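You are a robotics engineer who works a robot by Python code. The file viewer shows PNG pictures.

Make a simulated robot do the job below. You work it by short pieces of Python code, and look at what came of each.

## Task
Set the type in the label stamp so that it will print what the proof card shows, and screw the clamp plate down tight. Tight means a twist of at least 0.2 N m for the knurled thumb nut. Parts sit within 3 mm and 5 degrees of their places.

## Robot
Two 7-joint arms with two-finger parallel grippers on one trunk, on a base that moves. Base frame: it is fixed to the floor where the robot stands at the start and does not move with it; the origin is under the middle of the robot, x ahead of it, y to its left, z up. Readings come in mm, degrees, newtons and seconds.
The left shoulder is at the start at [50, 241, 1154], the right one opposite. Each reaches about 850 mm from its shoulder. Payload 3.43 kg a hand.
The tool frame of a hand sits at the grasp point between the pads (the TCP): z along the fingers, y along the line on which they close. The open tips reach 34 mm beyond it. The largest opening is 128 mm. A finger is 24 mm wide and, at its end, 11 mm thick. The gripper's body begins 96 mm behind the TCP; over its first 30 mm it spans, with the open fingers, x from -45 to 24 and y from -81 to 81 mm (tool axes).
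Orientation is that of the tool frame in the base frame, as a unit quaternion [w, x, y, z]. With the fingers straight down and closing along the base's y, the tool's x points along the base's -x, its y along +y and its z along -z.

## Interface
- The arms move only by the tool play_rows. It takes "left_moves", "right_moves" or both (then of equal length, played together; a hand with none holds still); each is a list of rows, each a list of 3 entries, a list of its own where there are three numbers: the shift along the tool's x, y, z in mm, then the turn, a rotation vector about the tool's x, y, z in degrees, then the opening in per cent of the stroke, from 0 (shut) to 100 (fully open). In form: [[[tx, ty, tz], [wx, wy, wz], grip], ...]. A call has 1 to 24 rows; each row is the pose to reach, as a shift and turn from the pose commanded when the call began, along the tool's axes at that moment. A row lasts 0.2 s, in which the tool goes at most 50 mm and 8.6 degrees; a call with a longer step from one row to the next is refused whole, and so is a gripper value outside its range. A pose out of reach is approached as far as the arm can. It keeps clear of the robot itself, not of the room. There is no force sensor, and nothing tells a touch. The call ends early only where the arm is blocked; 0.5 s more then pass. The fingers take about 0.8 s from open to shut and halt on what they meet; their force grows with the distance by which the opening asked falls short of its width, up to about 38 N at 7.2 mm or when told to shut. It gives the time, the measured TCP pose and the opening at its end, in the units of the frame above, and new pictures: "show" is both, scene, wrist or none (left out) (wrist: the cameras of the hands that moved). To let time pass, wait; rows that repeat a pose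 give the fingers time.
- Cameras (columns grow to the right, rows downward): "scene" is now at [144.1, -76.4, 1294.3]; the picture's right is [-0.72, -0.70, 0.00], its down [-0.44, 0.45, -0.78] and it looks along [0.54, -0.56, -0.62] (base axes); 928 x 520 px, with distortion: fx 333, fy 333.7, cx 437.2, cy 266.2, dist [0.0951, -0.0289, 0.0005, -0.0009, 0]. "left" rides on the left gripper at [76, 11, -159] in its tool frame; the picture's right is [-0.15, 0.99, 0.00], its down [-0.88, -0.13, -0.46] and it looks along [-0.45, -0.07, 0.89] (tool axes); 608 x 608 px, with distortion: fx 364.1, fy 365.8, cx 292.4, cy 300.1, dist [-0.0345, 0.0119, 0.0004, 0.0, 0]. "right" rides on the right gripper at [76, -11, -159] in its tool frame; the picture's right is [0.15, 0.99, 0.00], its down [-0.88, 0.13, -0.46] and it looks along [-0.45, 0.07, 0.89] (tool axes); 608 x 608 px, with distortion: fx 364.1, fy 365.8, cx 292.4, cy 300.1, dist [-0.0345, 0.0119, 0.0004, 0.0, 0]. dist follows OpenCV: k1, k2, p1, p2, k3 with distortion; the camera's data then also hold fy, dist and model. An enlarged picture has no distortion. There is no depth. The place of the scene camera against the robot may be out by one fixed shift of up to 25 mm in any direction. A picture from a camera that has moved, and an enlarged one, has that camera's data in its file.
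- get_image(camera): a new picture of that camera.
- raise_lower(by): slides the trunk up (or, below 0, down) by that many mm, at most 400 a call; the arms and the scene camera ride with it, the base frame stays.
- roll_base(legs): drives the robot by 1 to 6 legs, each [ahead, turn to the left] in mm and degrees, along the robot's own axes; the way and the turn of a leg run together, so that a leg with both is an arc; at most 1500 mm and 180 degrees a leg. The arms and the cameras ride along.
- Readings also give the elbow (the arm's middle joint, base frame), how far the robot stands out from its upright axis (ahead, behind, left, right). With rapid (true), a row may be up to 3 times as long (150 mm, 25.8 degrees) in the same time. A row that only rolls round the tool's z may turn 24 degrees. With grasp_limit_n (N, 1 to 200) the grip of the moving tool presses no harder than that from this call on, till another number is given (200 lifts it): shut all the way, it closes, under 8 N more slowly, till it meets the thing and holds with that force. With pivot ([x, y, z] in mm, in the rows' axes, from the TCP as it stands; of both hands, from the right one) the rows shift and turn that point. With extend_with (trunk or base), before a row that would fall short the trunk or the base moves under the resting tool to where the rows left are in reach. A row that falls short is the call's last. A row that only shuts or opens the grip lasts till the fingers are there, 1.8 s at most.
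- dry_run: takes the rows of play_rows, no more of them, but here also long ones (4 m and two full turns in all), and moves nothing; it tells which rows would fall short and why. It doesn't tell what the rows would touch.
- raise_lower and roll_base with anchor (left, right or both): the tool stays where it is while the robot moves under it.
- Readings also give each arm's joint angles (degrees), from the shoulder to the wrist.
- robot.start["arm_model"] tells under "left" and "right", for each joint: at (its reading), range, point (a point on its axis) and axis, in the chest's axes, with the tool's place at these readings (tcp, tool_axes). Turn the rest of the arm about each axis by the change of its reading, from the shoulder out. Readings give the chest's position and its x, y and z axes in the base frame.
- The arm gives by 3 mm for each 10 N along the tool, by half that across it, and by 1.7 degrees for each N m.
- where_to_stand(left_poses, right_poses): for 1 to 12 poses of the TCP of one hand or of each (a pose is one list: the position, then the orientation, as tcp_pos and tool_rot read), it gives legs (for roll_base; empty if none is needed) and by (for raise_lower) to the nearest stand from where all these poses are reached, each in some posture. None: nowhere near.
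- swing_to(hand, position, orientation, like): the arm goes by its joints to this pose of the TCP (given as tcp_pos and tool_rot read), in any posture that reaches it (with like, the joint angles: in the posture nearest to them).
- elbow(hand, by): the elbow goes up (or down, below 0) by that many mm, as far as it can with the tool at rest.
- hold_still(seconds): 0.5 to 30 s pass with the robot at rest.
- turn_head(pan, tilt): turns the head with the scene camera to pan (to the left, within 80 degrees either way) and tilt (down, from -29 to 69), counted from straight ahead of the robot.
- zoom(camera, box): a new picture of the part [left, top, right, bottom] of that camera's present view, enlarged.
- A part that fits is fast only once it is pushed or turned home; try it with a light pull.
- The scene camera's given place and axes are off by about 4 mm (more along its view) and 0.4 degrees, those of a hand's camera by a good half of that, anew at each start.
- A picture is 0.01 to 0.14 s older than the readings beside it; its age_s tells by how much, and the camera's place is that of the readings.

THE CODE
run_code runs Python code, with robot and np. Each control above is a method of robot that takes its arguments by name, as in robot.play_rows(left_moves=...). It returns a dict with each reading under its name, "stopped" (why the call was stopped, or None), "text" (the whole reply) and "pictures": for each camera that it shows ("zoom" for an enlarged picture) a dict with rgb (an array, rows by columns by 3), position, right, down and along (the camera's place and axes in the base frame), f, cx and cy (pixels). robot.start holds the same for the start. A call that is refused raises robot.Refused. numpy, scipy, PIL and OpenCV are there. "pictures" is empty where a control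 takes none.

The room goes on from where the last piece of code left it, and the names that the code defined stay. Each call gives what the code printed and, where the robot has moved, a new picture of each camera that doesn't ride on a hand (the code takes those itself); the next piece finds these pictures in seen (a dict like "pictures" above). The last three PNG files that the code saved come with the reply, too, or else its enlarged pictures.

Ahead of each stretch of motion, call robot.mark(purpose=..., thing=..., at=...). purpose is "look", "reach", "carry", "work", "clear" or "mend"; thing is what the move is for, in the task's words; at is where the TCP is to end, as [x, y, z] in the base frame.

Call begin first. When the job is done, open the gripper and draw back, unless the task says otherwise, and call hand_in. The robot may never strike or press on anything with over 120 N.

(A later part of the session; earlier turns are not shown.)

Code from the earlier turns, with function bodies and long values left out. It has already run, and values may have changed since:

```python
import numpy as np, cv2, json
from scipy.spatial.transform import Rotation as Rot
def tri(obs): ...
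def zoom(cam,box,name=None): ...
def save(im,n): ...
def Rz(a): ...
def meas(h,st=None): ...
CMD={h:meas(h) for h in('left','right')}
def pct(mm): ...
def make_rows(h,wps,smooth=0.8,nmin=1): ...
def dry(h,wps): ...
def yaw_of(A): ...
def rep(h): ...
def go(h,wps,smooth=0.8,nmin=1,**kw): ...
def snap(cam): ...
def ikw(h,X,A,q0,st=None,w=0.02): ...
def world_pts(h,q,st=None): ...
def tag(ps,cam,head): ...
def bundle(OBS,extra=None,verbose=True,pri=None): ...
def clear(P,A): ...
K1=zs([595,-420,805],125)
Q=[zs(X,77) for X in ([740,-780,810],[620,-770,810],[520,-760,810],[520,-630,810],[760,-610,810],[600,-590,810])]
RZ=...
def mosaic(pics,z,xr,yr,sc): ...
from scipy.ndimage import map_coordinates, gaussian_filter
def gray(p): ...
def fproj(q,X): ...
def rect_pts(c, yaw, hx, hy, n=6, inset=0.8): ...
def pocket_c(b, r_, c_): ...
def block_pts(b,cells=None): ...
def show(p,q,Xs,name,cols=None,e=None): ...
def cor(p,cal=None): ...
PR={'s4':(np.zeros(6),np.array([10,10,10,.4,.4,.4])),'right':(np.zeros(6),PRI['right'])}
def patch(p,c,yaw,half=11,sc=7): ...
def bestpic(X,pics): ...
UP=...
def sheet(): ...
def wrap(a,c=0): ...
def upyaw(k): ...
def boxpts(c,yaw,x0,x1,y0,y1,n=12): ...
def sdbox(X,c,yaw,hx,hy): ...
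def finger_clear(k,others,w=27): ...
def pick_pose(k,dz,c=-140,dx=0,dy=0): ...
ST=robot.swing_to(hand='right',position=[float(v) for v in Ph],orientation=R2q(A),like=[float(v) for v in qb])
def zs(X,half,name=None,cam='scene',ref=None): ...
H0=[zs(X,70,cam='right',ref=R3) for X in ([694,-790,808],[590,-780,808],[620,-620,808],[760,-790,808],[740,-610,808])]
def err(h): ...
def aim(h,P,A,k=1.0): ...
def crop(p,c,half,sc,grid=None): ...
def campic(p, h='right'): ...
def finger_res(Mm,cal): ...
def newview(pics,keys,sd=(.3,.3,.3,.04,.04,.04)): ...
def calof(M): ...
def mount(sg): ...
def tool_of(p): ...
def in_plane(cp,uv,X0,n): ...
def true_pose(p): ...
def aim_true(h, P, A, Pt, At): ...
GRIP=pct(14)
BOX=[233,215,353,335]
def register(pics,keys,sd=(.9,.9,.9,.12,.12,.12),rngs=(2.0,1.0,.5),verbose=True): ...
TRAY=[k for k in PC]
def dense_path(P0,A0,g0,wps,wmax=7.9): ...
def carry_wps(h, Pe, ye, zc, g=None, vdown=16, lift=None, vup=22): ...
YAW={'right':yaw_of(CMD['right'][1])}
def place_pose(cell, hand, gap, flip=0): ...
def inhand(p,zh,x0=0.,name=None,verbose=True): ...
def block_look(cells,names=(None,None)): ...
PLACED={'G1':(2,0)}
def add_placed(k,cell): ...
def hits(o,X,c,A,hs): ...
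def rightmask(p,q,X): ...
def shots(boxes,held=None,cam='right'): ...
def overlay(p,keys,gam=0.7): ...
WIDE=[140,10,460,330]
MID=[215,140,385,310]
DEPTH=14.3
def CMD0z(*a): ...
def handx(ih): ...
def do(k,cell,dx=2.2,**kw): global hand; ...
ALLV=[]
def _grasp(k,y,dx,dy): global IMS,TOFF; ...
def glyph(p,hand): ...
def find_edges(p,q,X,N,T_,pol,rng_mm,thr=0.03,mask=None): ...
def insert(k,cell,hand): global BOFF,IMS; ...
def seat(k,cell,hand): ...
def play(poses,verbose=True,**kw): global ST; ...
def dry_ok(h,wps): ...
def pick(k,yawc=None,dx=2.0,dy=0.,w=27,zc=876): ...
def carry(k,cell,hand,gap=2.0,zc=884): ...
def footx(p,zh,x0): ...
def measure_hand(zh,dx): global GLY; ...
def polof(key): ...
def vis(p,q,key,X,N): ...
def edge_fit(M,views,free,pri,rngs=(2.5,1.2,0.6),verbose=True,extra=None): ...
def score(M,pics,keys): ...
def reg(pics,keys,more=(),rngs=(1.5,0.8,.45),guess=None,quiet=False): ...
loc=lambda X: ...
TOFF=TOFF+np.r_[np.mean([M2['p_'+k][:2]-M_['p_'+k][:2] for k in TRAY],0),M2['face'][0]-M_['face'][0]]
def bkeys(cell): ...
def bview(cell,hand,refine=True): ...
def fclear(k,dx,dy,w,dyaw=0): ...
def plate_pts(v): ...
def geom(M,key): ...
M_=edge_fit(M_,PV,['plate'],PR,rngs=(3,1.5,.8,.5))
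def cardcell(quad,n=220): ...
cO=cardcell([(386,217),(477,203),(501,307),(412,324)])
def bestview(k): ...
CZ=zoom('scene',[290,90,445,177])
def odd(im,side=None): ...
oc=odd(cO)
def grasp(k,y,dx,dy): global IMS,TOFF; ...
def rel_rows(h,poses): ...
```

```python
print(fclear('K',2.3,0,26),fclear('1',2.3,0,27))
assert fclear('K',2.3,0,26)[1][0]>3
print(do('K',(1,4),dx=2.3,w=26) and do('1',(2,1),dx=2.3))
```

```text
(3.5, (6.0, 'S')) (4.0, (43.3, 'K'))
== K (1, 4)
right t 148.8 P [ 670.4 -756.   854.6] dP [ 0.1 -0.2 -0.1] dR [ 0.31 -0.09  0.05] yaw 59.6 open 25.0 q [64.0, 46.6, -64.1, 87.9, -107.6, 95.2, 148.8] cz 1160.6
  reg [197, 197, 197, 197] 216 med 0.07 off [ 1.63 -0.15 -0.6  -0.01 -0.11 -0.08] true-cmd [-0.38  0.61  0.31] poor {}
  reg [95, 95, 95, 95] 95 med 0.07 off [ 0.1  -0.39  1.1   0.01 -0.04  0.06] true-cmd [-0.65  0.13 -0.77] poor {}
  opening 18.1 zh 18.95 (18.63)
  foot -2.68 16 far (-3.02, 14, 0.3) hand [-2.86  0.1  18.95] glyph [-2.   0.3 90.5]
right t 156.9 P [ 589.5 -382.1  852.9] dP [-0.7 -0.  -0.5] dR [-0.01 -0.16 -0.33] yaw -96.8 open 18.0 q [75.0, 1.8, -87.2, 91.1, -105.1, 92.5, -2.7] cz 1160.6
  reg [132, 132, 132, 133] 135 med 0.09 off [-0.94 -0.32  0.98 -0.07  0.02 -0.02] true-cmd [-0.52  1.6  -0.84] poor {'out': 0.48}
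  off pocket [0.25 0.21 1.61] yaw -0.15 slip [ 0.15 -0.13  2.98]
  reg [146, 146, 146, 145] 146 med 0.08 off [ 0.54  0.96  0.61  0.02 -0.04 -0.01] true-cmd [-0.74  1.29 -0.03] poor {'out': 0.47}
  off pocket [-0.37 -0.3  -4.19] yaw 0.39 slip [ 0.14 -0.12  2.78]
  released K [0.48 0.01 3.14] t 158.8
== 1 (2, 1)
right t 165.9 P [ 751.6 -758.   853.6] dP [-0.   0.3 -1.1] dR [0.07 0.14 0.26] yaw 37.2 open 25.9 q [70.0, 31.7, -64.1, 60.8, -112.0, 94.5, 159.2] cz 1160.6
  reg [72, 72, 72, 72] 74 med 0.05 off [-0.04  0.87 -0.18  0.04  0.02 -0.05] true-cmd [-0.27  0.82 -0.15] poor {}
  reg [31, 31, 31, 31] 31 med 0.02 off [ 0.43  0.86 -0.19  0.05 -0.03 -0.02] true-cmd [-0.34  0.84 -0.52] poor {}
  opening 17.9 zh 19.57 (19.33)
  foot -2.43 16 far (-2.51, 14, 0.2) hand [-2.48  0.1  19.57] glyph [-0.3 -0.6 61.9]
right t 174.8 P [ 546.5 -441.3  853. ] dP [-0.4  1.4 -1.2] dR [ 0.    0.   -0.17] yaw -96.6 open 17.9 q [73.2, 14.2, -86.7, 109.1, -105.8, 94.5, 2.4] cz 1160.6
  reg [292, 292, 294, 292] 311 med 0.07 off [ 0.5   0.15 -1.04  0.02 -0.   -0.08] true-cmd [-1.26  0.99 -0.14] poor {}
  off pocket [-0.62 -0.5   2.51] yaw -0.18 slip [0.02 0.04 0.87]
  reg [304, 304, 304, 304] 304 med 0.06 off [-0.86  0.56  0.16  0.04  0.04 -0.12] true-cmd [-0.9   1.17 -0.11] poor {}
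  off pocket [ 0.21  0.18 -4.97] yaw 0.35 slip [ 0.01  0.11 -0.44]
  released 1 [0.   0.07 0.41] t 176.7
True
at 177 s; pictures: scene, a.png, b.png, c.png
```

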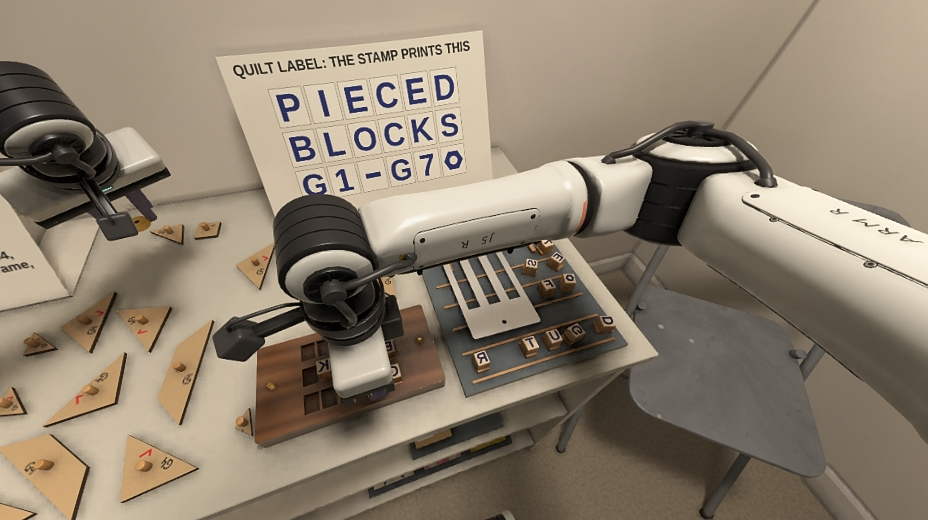

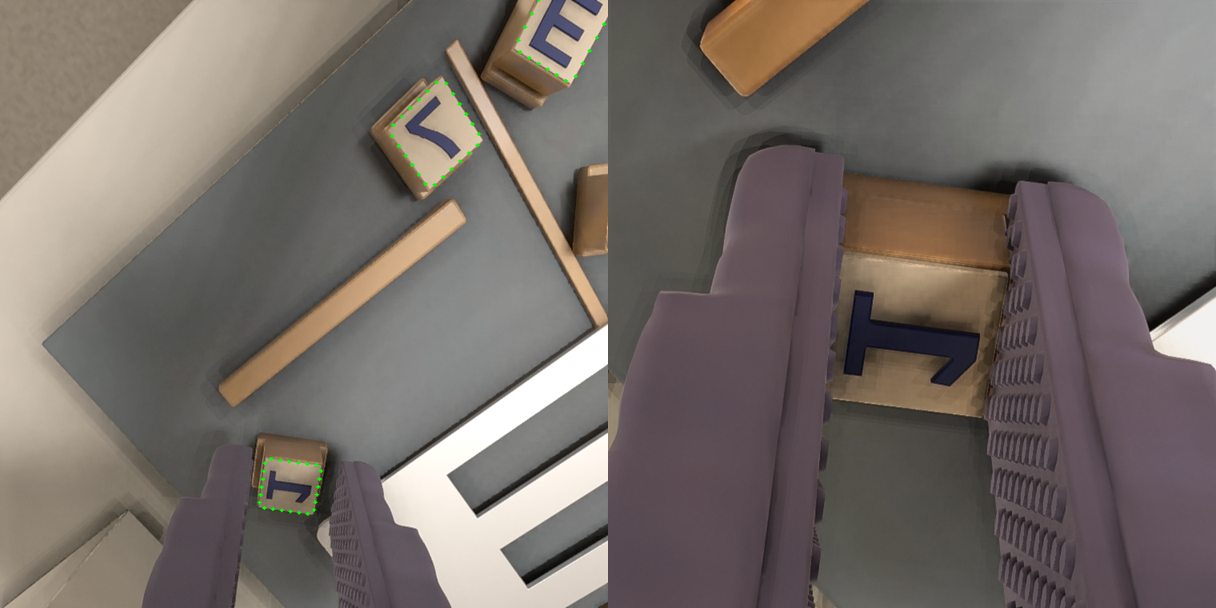

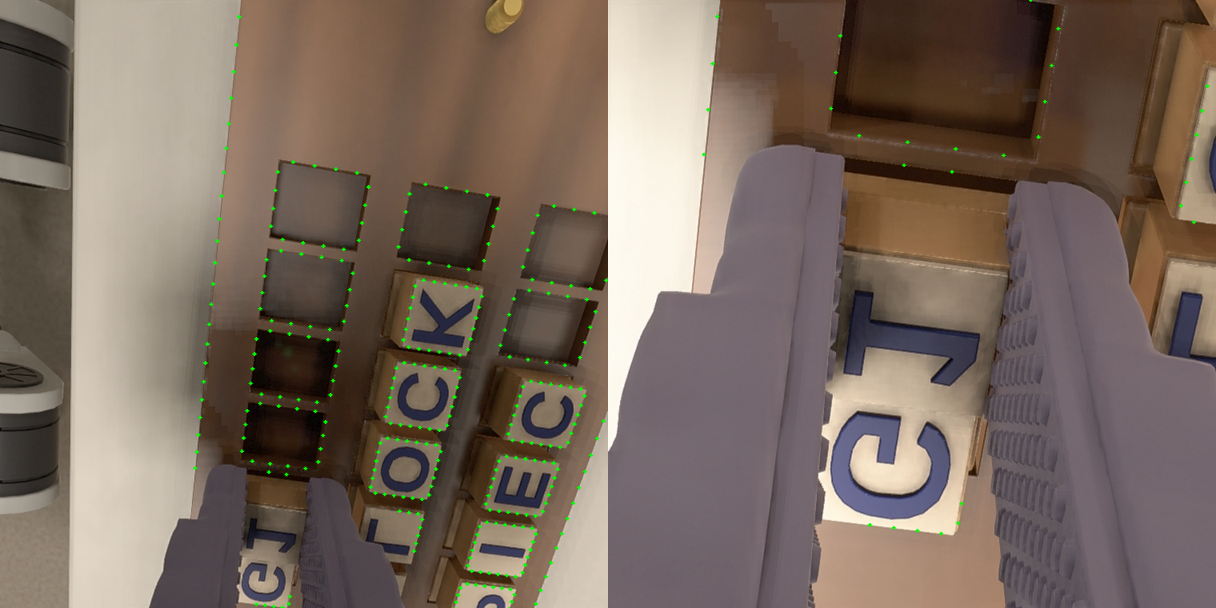

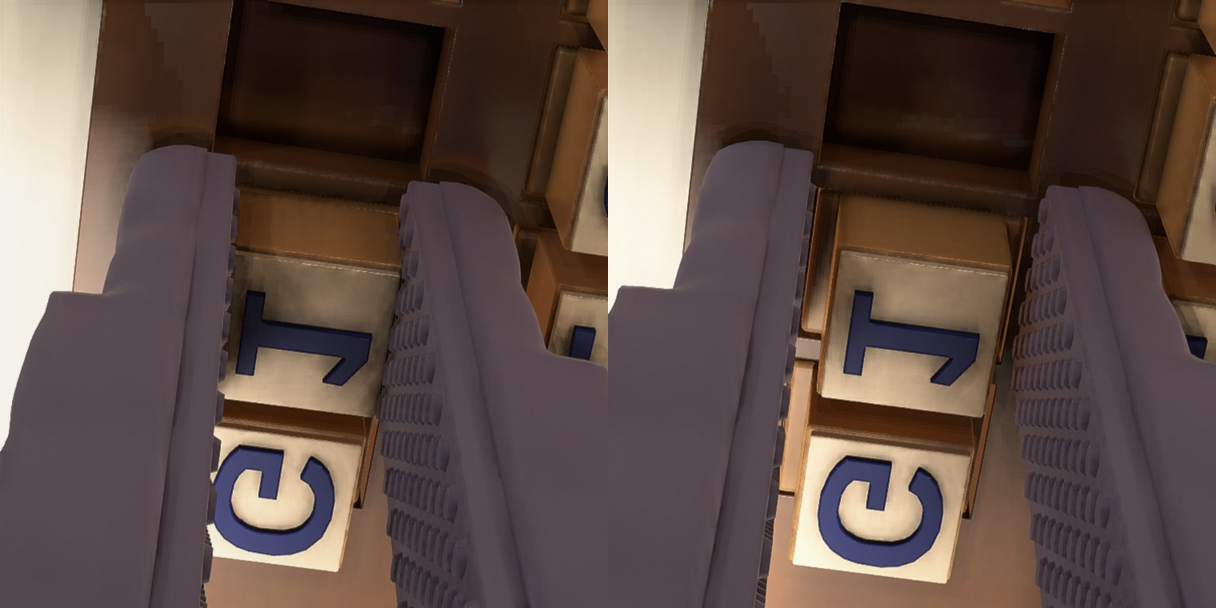

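```python
print(fclear('G2',3,-0.2,24))
print(do('-',(2,2),dx=2.3) and do('G2',(2,3),dx=3,dy=-0.2,w=24.3))
```

```text
(2.3, (2.6, 'U'))
== - (2, 2)
right t 178.9 P [ 744.8 -593.4  856.9] dP [ 0.1 -1.6  2. ] dR [-0.07  0.09 -0.01] yaw -100.9 open 26.7 q [78.1, 19.6, -82.4, 67.7, -101.7, 89.0, -39.8] cz 1160.6
  reg [26, 22, 20, 26] 30 med 0.19 off [-0.97 -0.73 -0.32 -0.03  0.06 -0.02] true-cmd [0.15 0.37 1.38] poor {}
  reg [0, 0, 0, 0] 0 med 9.00 off [0. 0. 0. 0. 0. 0.] true-cmd [-0.15  0.34 -0.21] poor {}
  opening 17.6 zh 19.70 (18.12)
  foot -3.65 16 far (-4.16, 14, -0.0) hand [-3.92  0.1  19.7 ] glyph [-0.2  0.3 28.7]
right t 183.3 P [ 550.  -420.2  852.9] dP [ 0.2 -0.6 -1.2] dR [0.09 0.24 0.15] yaw -96.3 open 17.6 q [73.1, 9.8, -86.7, 105.1, -105.9, 94.6, 2.5] cz 1161.0
  reg [274, 274, 274, 274] 277 med 0.07 off [ 0.63 -0.35 -0.74  0.02 -0.02 -0.11] true-cmd [-0.74  1.35 -0.49] poor {}
  off pocket [0.21 0.11 1.9 ] yaw 0.04 slip [0.02 0.   0.87]
  reg [268, 268, 268, 268] 268 med 0.06 off [-0.45  0.14  0.27 -0.01  0.02 -0.  ] true-cmd [-0.18  1.14  0.42] poor {}
  off pocket [ 0.42 -0.2  -4.09] yaw 0.05 slip [ 0.01 -0.    0.35]
  released - [ 0.4  -0.26  0.75] t 185.4
== G2 (2, 3)
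right t 188.9 P [ 493.8 -734.7  855.3] dP [-0.2  0.2  1. ] dR [ 0.11  0.23 -0.16] yaw 3.1 open 25.2 q [73.1, 73.6, -86.6, 129.7, -101.7, 83.2, -134.5] cz 1161.0
  reg [72, 72, 72, 72] 85 med 0.11 off [ 0.43 -1.1  -0.57 -0.05 -0.01 -0.09] true-cmd [-0.34  0.15  0.6 ] poor {}
  reg [31, 31, 31, 31] 31 med 0.07 off [ 1.11 -0.99 -0.19 -0.07 -0.05 -0.  ] true-cmd [-0.31  0.52  0.04] poor {}
  opening 18.0 zh 19.51 (19.15)
  foot -3.18 16 far (-3.47, 14, 0.3) hand [-3.34  0.1  19.51] glyph [-0.3 -0.1 92.4]
right t 194.5 P [ 552.4 -398.3  855.3] dP [0.3 0.6 1.3] dR [ 0.32 -0.02 -0.01] yaw -96.5 open 18.2 q [74.5, 6.3, -87.2, 102.2, -104.9, 93.9, 3.5] cz 1155.1
  reg [202, 202, 202, 202] 203 med 0.08 off [-1.22 -0.3  -0.81 -0.04  0.03 -0.08] true-cmd [-0.33  1.1   0.03] poor {'out': 0.42}
  off pocket [ 0.52 -0.19  2.47] yaw -0.08 slip [0.06 0.02 3.7 ]
  reg [186, 186, 186, 185] 186 med 0.07 off [-0.25  0.73 -0.8   0.05 -0.02 -0.08] true-cmd [-0.35  1.02 -0.19] poor {'out': 0.41}
  off pocket [-0.17 -0.08 -5.22] yaw -0.02 slip [0.04 0.05 2.25]
  released G2 [0.36 0.37 1.73] t 196.5
True
at 197 s; pictures: scene, a.png, b.png, c.png
```

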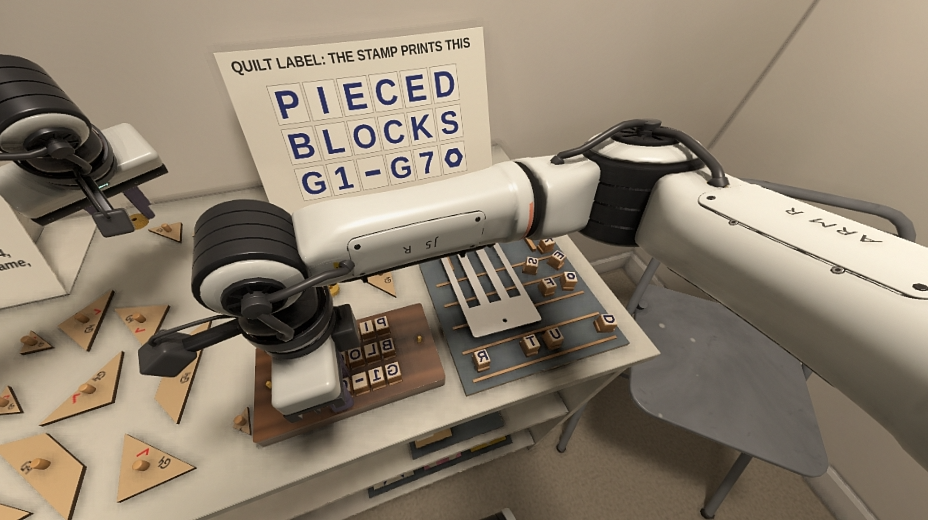

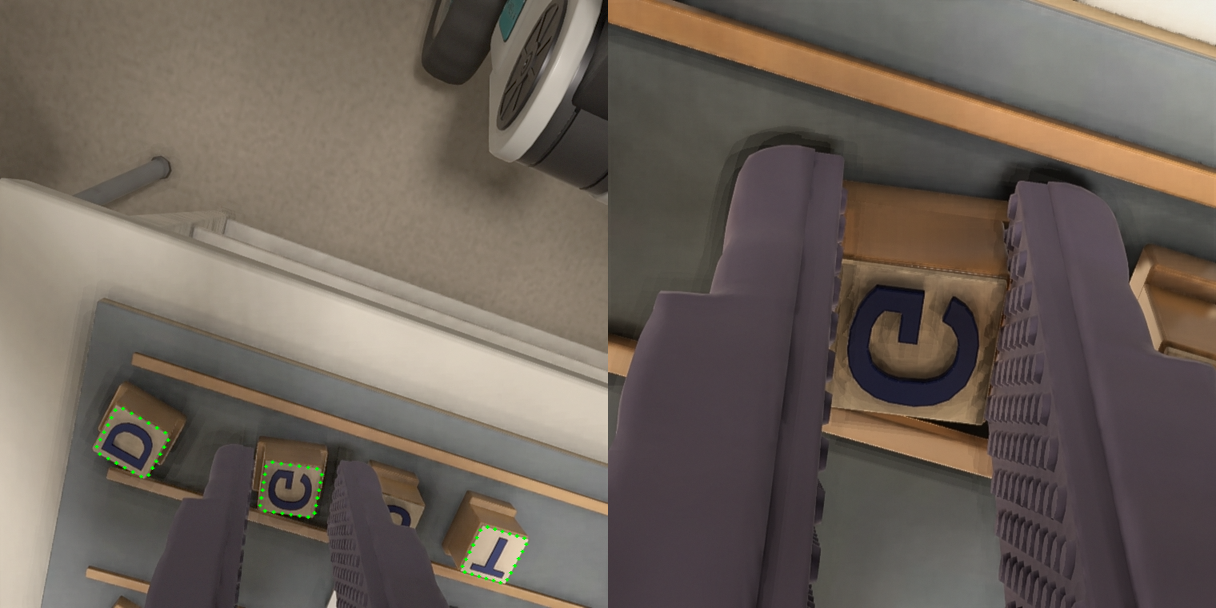

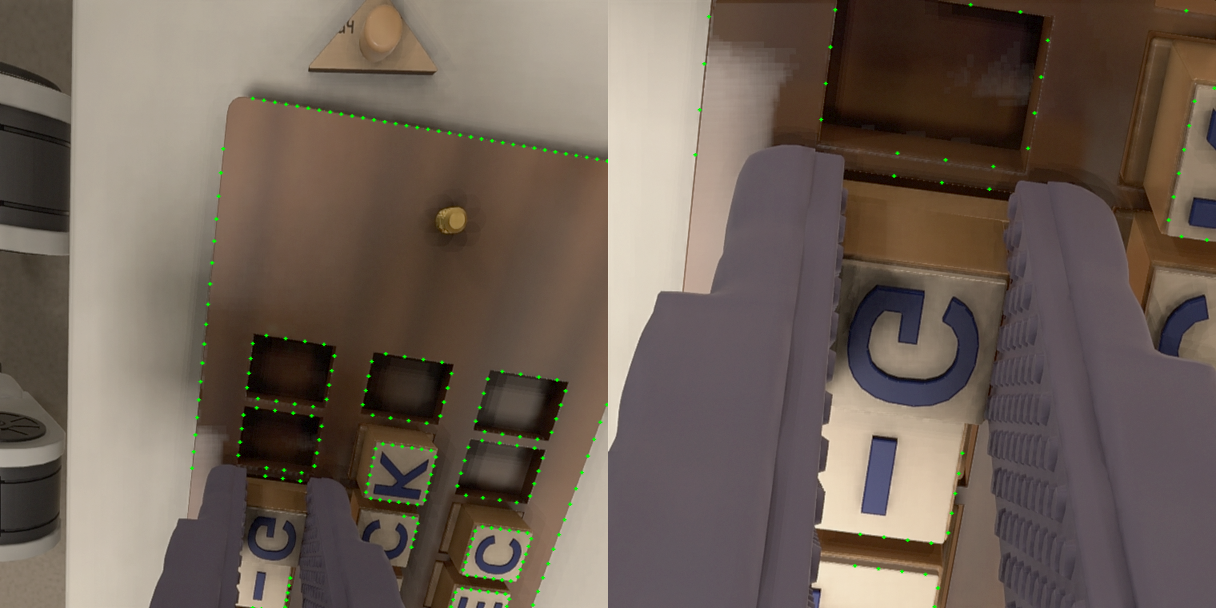

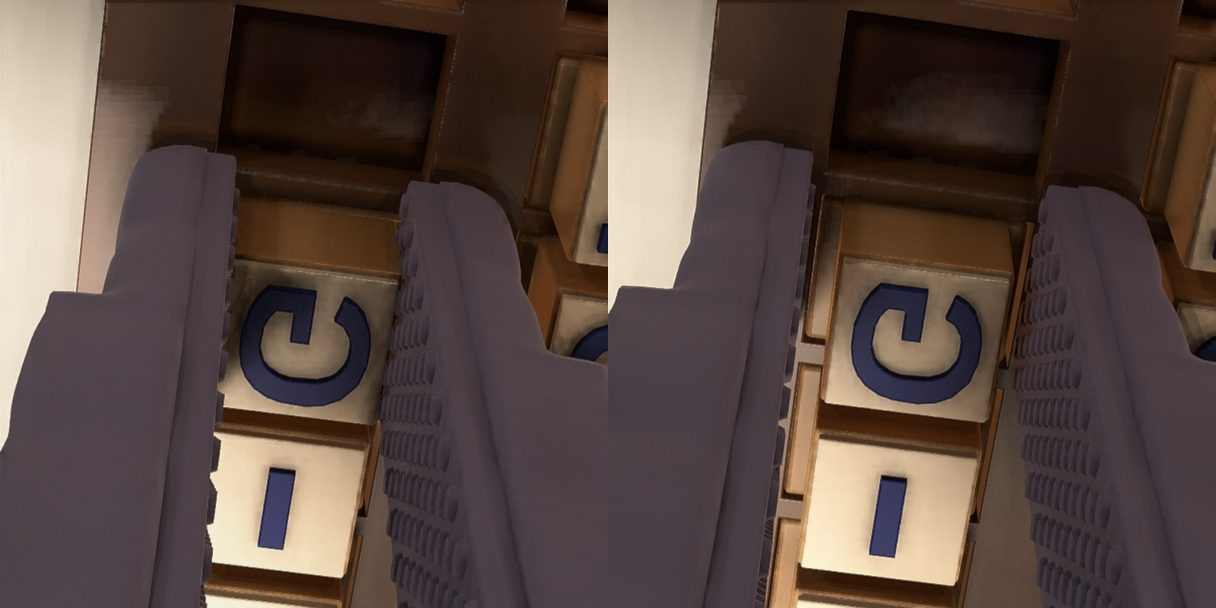

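```python
bv=[(p,ks) for p,ks in ALLV if 'out' in ks][-20:]; used=sorted({p['stand'] for p,_ in bv})
PR['out']=(M_['out'].copy(),np.array([1,1,.3,1]))
QK=['q_'+k for k in PLACED]
M2=edge_fit(M_,bv,['out','seat']+used+QK,PR,rngs=(.7,.45)); M_=M2; CAL=calof(M_)
print(fclear('7',2.3,0,27))
print(do('7',(2,4),dx=2.3) and fclear('E1',2.3,0,27)[1][0]>3 and do('E1',(0,4),dx=2.3))
```

```text
n 2684 median |r| 0.15
out [ 6.2550e+01  1.2014e+02 -1.3000e-01 -1.0000e-02] sd [0.04 0.71 0.04 0.71]
seat [17.47] sd [0.13]
q_G1 [ 0.06 -0.13  0.  ] sd [0.11 0.11 0.67]
q_P [ 0.07  0.18 -0.07] sd [0.17 0.15 0.86]
q_I [0.16 0.16 0.16] sd [0.1  0.11 0.59]
q_E2 [-0.17 -0.15  0.17] sd [0.08 0.09 0.48]
q_C1 [0.12 0.16 0.15] sd [0.07 0.08 0.42]
q_B [-0.  0. -0.] sd [0.25 0.25 1.  ]
q_L [ 0.13 -0.07 -0.08] sd [0.14 0.13 0.84]
q_O [-0.09  0.31  0.21] sd [0.07 0.08 0.47]
q_C2 [-0.14  0.15  0.28] sd [0.06 0.07 0.41]
q_K [ 0.02 -0.16  0.41] sd [0.06 0.07 0.4 ]
q_1 [0.21 0.12 0.11] sd [0.11 0.11 0.68]
q_- [0.08 0.06 0.12] sd [0.11 0.11 0.69]
q_G2 [0. 0. 0.] sd [0.25 0.25 1.  ]
(4.0, (18.6, 'E1'))
== 7 (2, 4)
right t 199.7 P [ 661.4 -800.   853.7] dP [ 0.5 -0.2 -0.7] dR [ 0.23  0.11 -0.01] yaw 177.0 open 27.3 q [71.1, 53.3, -74.2, 86.6, -100.9, 89.9, 26.8] cz 1155.1
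  reg [56, 56, 56, 56] 62 med 0.04 off [ 0.02  0.91 -0.22  0.05 -0.01 -0.04] true-cmd [-0.27  0.28 -0.12] poor {}
  reg [22, 22, 22, 22] 22 med 0.03 off [ 0.18 -0.16 -0.38 -0.02 -0.02 -0.01] true-cmd [-0.66  1.09  0.15] poor {}
  opening 18.1 zh 19.80 (19.98)
  foot -1.93 16 far (-3.67, 14, -3.7) hand [-2.13  0.1  19.8 ] glyph [ 0.2  1.7 53.5]
right t 204.7 P [ 554.3 -380.   852.8] dP [ 0.2 -1.4 -1.2] dR [-0.01 -0.16 -0.17] yaw -96.6 open 18.1 q [74.1, 2.3, -87.6, 98.5, -105.7, 94.0, 4.0] cz 1159.0
  reg [134, 133, 133, 134] 134 med 0.07 off [-0.   -0.02  0.04 -0.03 -0.01 -0.01] true-cmd [-1.36  1.41 -0.25] poor {'out': 0.4}
  off pocket [-0.77  0.21  1.96] yaw -0.18 slip [-0.    0.03  2.56]
  reg [127, 127, 127, 127] 127 med 0.08 off [-1.19  0.07  0.56 -0.02  0.01 -0.14] true-cmd [-1.13  1.3   0.29] poor {'out': 0.39}
  off pocket [ 0.09 -0.11 -4.46] yaw 0.35 slip [0.01 0.06 1.92]
  released 7 [-0.36  0.07  2.2 ] t 206.7
== E1 (0, 4)
right t 209.9 P [ 619.8 -793.3  854.6] dP [-1.4  0.1 -0. ] dR [0.07 0.09 0.01] yaw -69.6 open 26.7 q [73.9, 60.1, -81.1, 97.8, -98.5, 86.2, -81.1] cz 1159.0
  reg [169, 169, 169, 169] 169 med 0.05 off [ 0.2  -1.2  -0.24 -0.06 -0.02 -0.05] true-cmd [-1.39  1.13 -0.05] poor {}
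  reg [77, 77, 77, 78] 78 med 0.07 off [ 0.08  1.03  0.06  0.06 -0.01 -0.01] true-cmd [-0.93  1.54 -0.41] poor {}
  opening 18.1 zh 19.45 (19.34)
  foot -2.58 16 far (-2.78, 14, -1.1) hand [-2.69  0.1  19.45] glyph [-1.3  0.1 95.1]
right t 214.5 P [ 626.2 -387.1  852.4] dP [ 0.  -0.9 -1.3] dR [ 0.16 -0.01 -0.01] yaw -96.5 open 17.9 q [75.9, 0.8, -86.0, 83.2, -104.4, 91.9, -9.8] cz 1158.5
  reg [120, 121, 123, 120] 128 med 0.09 off [ 0.27  0.74 -0.61  0.09 -0.04  0.06] true-cmd [-0.66  1.14  0.03] poor {'out': 0.14}
  off pocket [ 0.31 -0.16  2.26] yaw 0.08 slip [0.02 0.04 0.86]
  reg [120, 120, 120, 118] 120 med 0.10 off [-0.8  -0.08  0.36 -0.    0.03 -0.  ] true-cmd [-0.96  0.8   0.24] poor {'out': 0.2}
  off pocket [-0.45 -0.34 -4.79] yaw 0.12 slip [ 0.02  0.05 -0.29]
  released E1 [ 0.12  0.55 -7.43] t 216.7
True
at 217 s; pictures: scene, a.png, b.png, c.png
```

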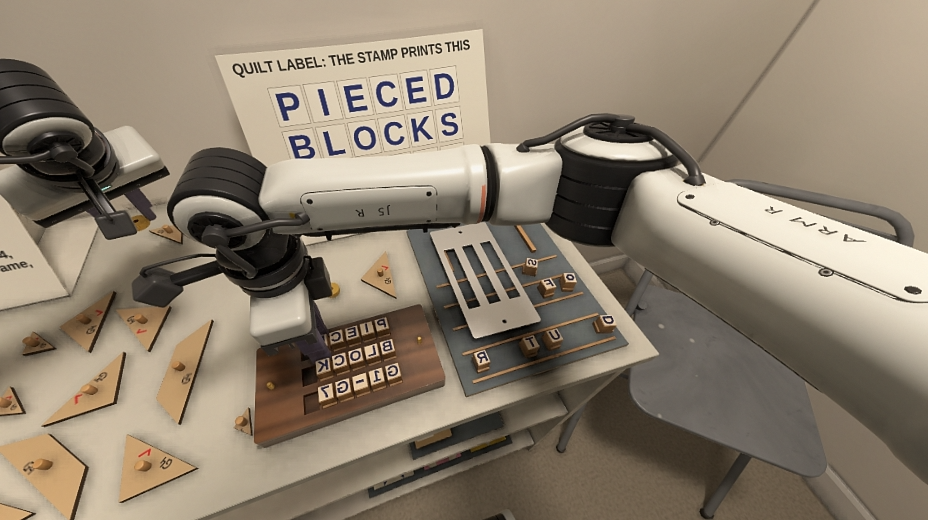

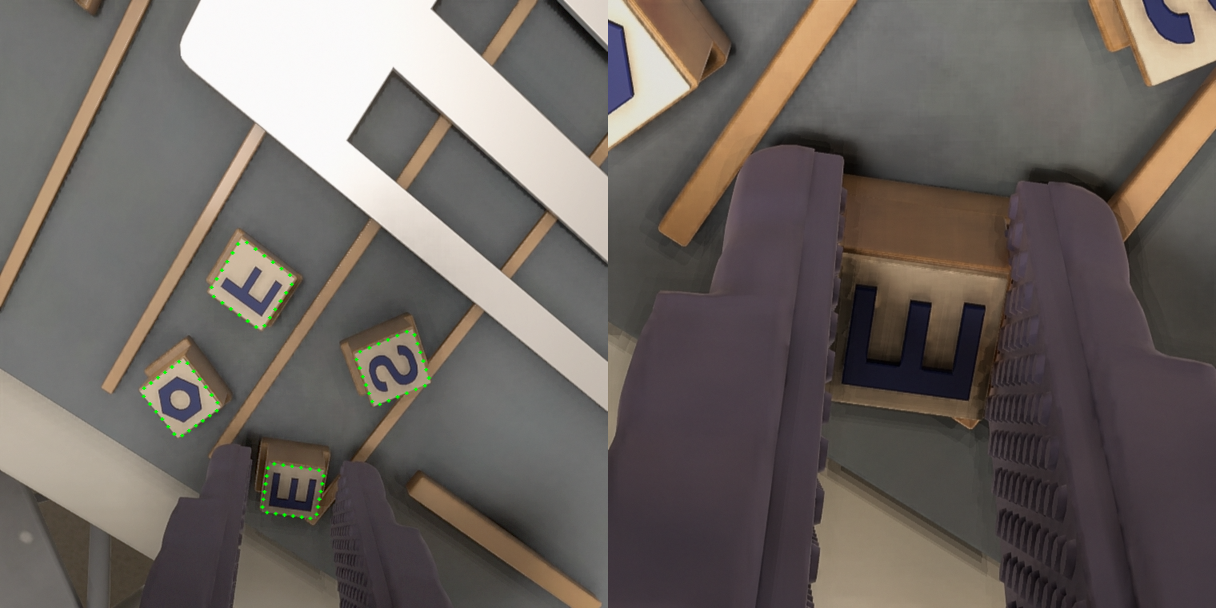

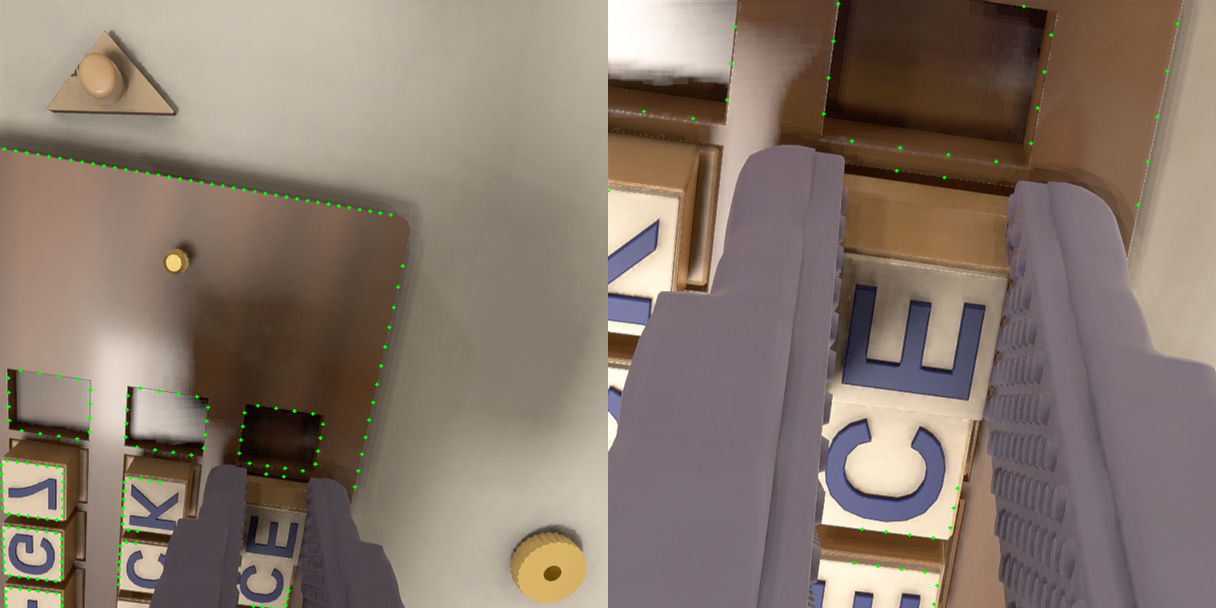

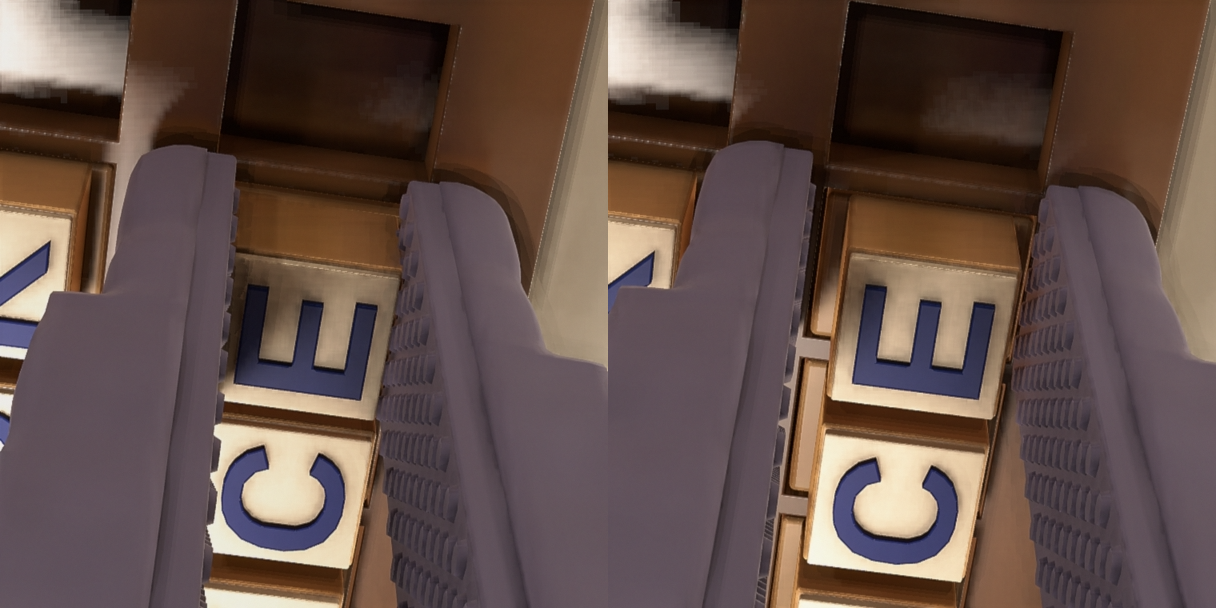

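```python
def circ(c,r,n=20):
    a=np.arange(n)*2*np.pi/n; N=np.c_[np.cos(a),np.sin(a),0*a]; return np.array(c)+r*N,N,np.c_[-N[:,1],N[:,0],0*a]
_geom3=geom
def stud_c(M,sg): b=M['blk']; v=M['stud']; return np.array(b[:3])+Rz(b[3])@[v[0],sg*v[1],v[2]]
def geom(M,key):
    if key=='stud': return circ(stud_c(M,1),M['stud'][3])
    return _geom3(M,key)
bv=[(p,ks) for p,ks in ALLV if 'out' in ks and p['f']<1000]
M_['stud']=np.array([0,100,12,2.4]); obs=[]; tiles=[]
for p,ks in bv:
    q=cor(p); u=fproj(q,stud_c(M_,1))[0]
    if (u<30).any() or (u>578).any(): continue
    x0,y0=int(u[0])-28,int(u[1])-28; c=p['rgb'][y0:y0+56,x0:x0+56].astype(float); g=gaussian_filter(c[...,0]+c[...,1]-1.0*c[...,2],1); m=g>np.median(g)+0.72*(g.max()-np.median(g))
    ys,xs=np.nonzero(m); obs.append((q,(x0+xs.mean(),y0+ys.mean()))); tiles.append(cv2.resize(c.astype(np.uint8),None,fx=3,fy=3,interpolation=cv2.INTER_CUBIC))
X,e=tri(obs); print(loc(X) if False else ((X-M_['blk'][:3])@Rz(M_['blk'][3])).round(2),e)
M_['stud'][:3]=(X-M_['blk'][:3])@Rz(M_['blk'][3])
M_=edge_fit(M_,[(p,['stud']) for p,_ in bv],['stud'],PR,rngs=(.7,.45))
save(np.vstack([np.hstack(tiles[i*6:i*6+6]) for i in range(len(tiles)//6)]),'a.png')
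print(fproj(cor(K1),[stud_c(M_,1),stud_c(M_,-1)]).round(1))
```

```text
[-1.0000e-01  1.0044e+02  1.0580e+01] [0.21, 0.17, 0.2, 0.2, 0.15, 0.24, 0.44, 0.51, 0.44, 0.38, 0.6, 0.61, 0.39, 0.38]
n 291 median |r| 0.37
stud [5.0000e-02 1.0052e+02 1.2210e+01 2.2800e+00] sd [0.06 0.05 0.27 0.04]
[[129.3 370.4]
 [689.4 209. ]]
at 217 s; pictures: a.png
```

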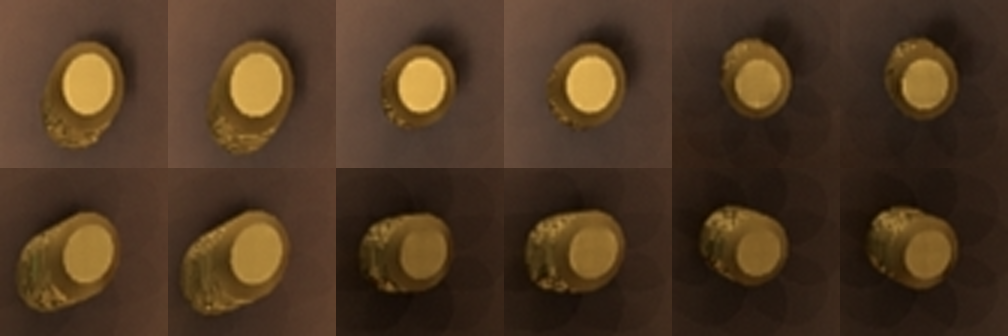

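```python
M_['stud']=np.array([0,100.3,11.8,2.1])
_bk=bkeys
def bkeys(cell): return _bk(cell)+['stud']
print(fclear('hex',2.3,0,27),fclear('D',2.3,0,27))
print(do('hex',(2,5),dx=2.3) and do('D',(0,5),dx=2.3))
```

```text
(4.0, (10.8, 'F')) (4.0, (51.6, 'U'))
== hex (2, 5)
right t 219.6 P [ 579.9 -784.3  854.1] dP [ 0.7 -0.5 -0.7] dR [ 0.06 -0.1   0.01] yaw -116.0 open 26.9 q [70.2, 66.1, -78.3, 108.4, -99.5, 86.3, -30.3] cz 1158.5
  reg [136, 136, 136, 136] 148 med 0.05 off [-0.17  0.19  1.01  0.    0.01 -0.06] true-cmd [-0.35  0.72  0.28] poor {}
  reg [64, 64, 65, 65] 65 med 0.04 off [ 0.16  0.31 -0.46  0.02 -0.01 -0.  ] true-cmd [-0.56  1.    0.51] poor {}
  opening 18.1 zh 19.86 (19.93)
  foot -2.22 16 far (-2.47, 14, 0.2) hand [-2.36  0.1  19.86] glyph [-0.1  0.2 99.1]
right t 224.5 P [ 556.2 -357.3  853.5] dP [-0.6 -0.3 -0.5] dR [ 0.    0.   -0.01] yaw -96.5 open 18.1 q [76.5, -1.8, -88.8, 94.5, -103.4, 92.7, 4.2] cz 1152.0
  reg [84, 84, 84, 84] 86 med 0.06 off [-0.32 -0.56 -0.52 -0.04  0.   -0.09] true-cmd [-1.32  1.24 -0.31] poor {}
  off pocket [-0.5   0.02  1.79] yaw 0.12 slip [ 0.03 -0.01  1.43]
  reg [91, 91, 91, 91] 91 med 0.08 off [ 0.34 -0.09 -0.02 -0.03 -0.03 -0.04] true-cmd [-1.    1.49  0.06] poor {}
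  off pocket [ 0.17  0.25 -4.63] yaw 0.12 slip [ 0.02 -0.    0.73]
  released hex [ 0.04 -0.1   1.01] t 226.6
== D (0, 5)
right t 229.6 P [ 489.7 -787.2  854.6] dP [ 0.2 -1.4 -0.1] dR [ 0.23 -0.04  0.18] yaw -20.0 open 27.1 q [73.9, 81.5, -85.8, 126.3, -98.7, 81.8, -122.6] cz 1152.1
  reg [52, 52, 18, 60] 64 med 0.09 off [ 0.66 -0.95  0.14 -0.04 -0.05 -0.05] true-cmd [ 1.13 -0.24 -0.23] poor {}
  reg [15, 15, 15, 16] 16 med 0.02 off [ 0.73 -0.03  0.34  0.01 -0.05 -0.02] true-cmd [-0.53  1.26  1.6 ] poor {}
  opening 18.0 zh 20.34 (21.53)
  foot -3.56 16 far (-3.81, 14, -0.6) hand [-3.7   0.1  20.34] glyph [-8.000e-01  1.000e-01  1.044e+02]
right t 234.7 P [ 629.8 -364.2  854.4] dP [ 1.  -0.4 -0.2] dR [ 0.09  0.08 -0.01] yaw -96.5 open 18.1 q [79.2, -3.6, -88.3, 78.6, -101.0, 90.2, -9.7] cz 1150.7
  reg [91, 91, 91, 91] 90 med 0.10 off [-0.02 -0.88 -0.23 -0.05  0.02  0.01] true-cmd [0.27 1.79 0.47] poor {}
  off pocket [1.34 0.56 2.67] yaw 0.23 slip [0.02 0.07 0.48]
  reg [87, 87, 87, 87] 87 med 0.06 off [-0.24 -0.03 -1.01  0.01 -0.02 -0.07] true-cmd [0.35 1.55 0.69] poor {}
  off pocket [-0.07 -0.24 -4.78] yaw -0.10 slip [ 0.04  0.09 -0.35]
  released D [ 1.6   0.47 -0.54] t 236.6
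True
at 237 s; pictures: scene, a.png, b.png, c.png
```

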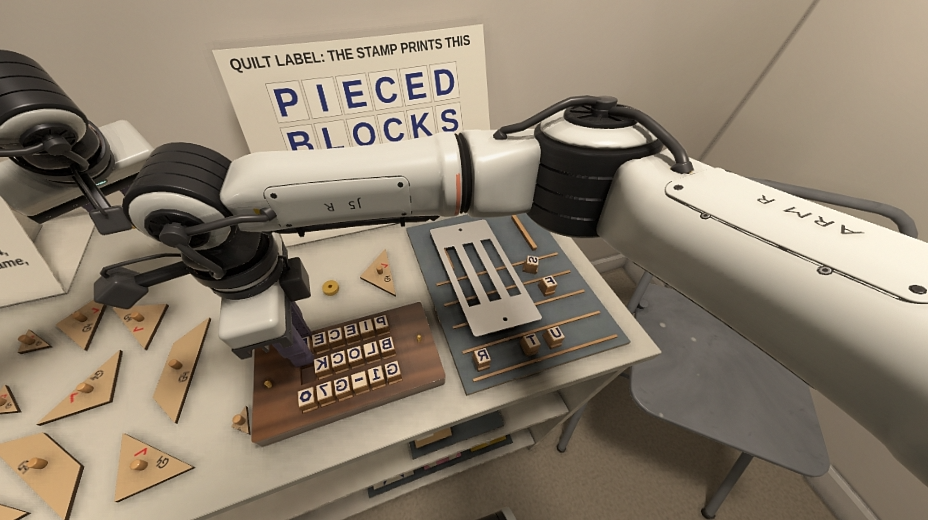

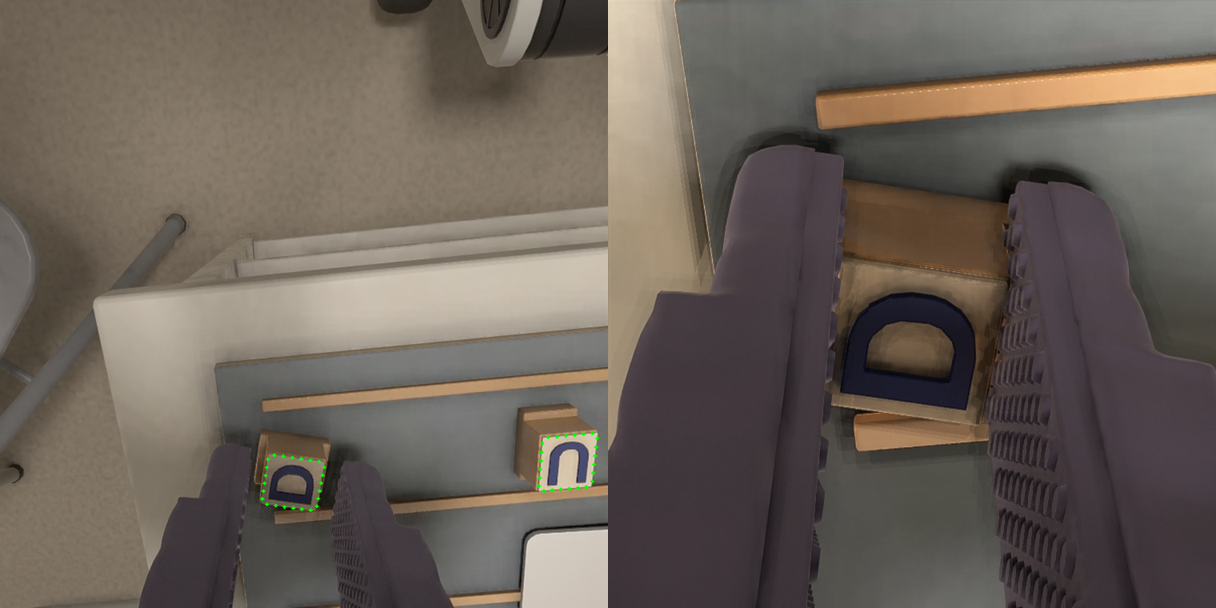

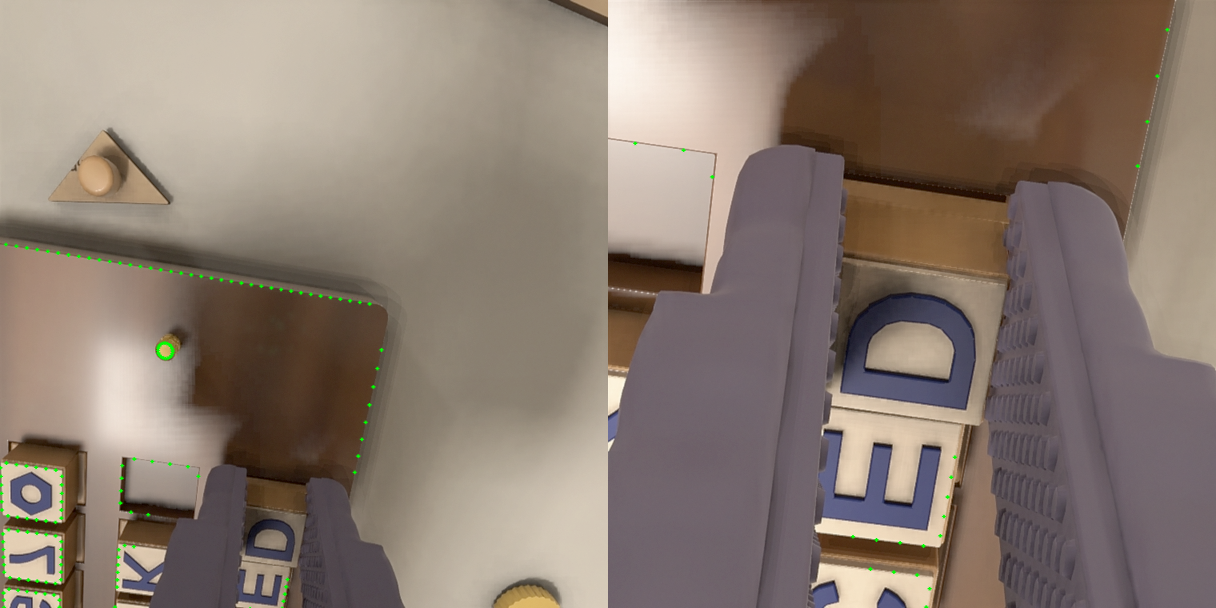

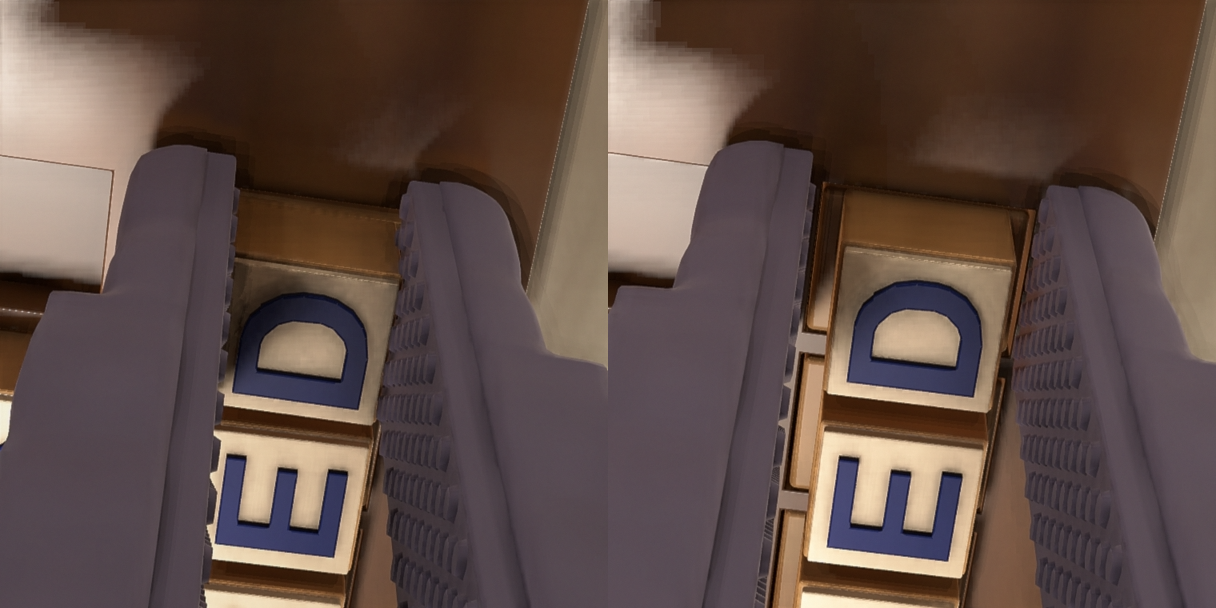

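```python
print(fclear('S',2.3,0,27))
print(do('S',(1,5),dx=2.3))
```

```text
(4.0, (16.6, 'F'))
== S (1, 5)
right t 240.6 P [ 630.6 -749.   854.9] dP [ 0.  -0.7 -0. ] dR [ 0.15  0.07 -0.11] yaw 141.8 open 27.0 q [72.2, 54.3, -77.2, 99.1, -100.4, 89.8, 73.8] cz 1150.7
  reg [29, 29, 29, 29] 28 med 0.10 off [-0.39 -0.16 -0.23 -0.02  0.01  0.01] true-cmd [0.46 1.05 1.03] poor {}
  reg [0, 0, 0, 0] 0 med 9.00 off [0. 0. 0. 0. 0. 0.] true-cmd [ 0.68  0.44 -0.13] poor {}
  opening 17.9 zh 19.70 (18.54)
  foot -1.98 16 far (-2.53, 9, -2.8) hand [-2.18  0.1  19.7 ] glyph [-0.2  0.2 84.8]
right t 246.7 P [ 591.4 -360.9  852.9] dP [-0.7  0.6 -0.7] dR [ 0.16 -0.01 -0.01] yaw -96.5 open 17.9 q [77.7, -2.0, -88.5, 87.5, -102.3, 91.3, -2.3] cz 1150.7
  reg [70, 70, 70, 54] 73 med 0.07 off [ 0.18 -0.2   0.46 -0.04 -0.05 -0.07] true-cmd [-0.78  1.68 -0.7 ] poor {'stud': 0.2}
  off pocket [-0.37  0.16  1.16] yaw -0.03 slip [0.   0.   0.72]
  reg [79, 79, 79, 79] 79 med 0.05 off [ 0.1   0.83 -0.16  0.03 -0.02 -0.01] true-cmd [-1.01  1.08 -0.27] poor {'stud': 0.25}
  off pocket [-0.38 -0.6  -4.57] yaw -0.16 slip [-0.    0.03 -0.05]
  released S [ 0.87  0.08 -0.74] t 248.7
True
at 249 s; pictures: scene, a.png, b.png, c.png
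```

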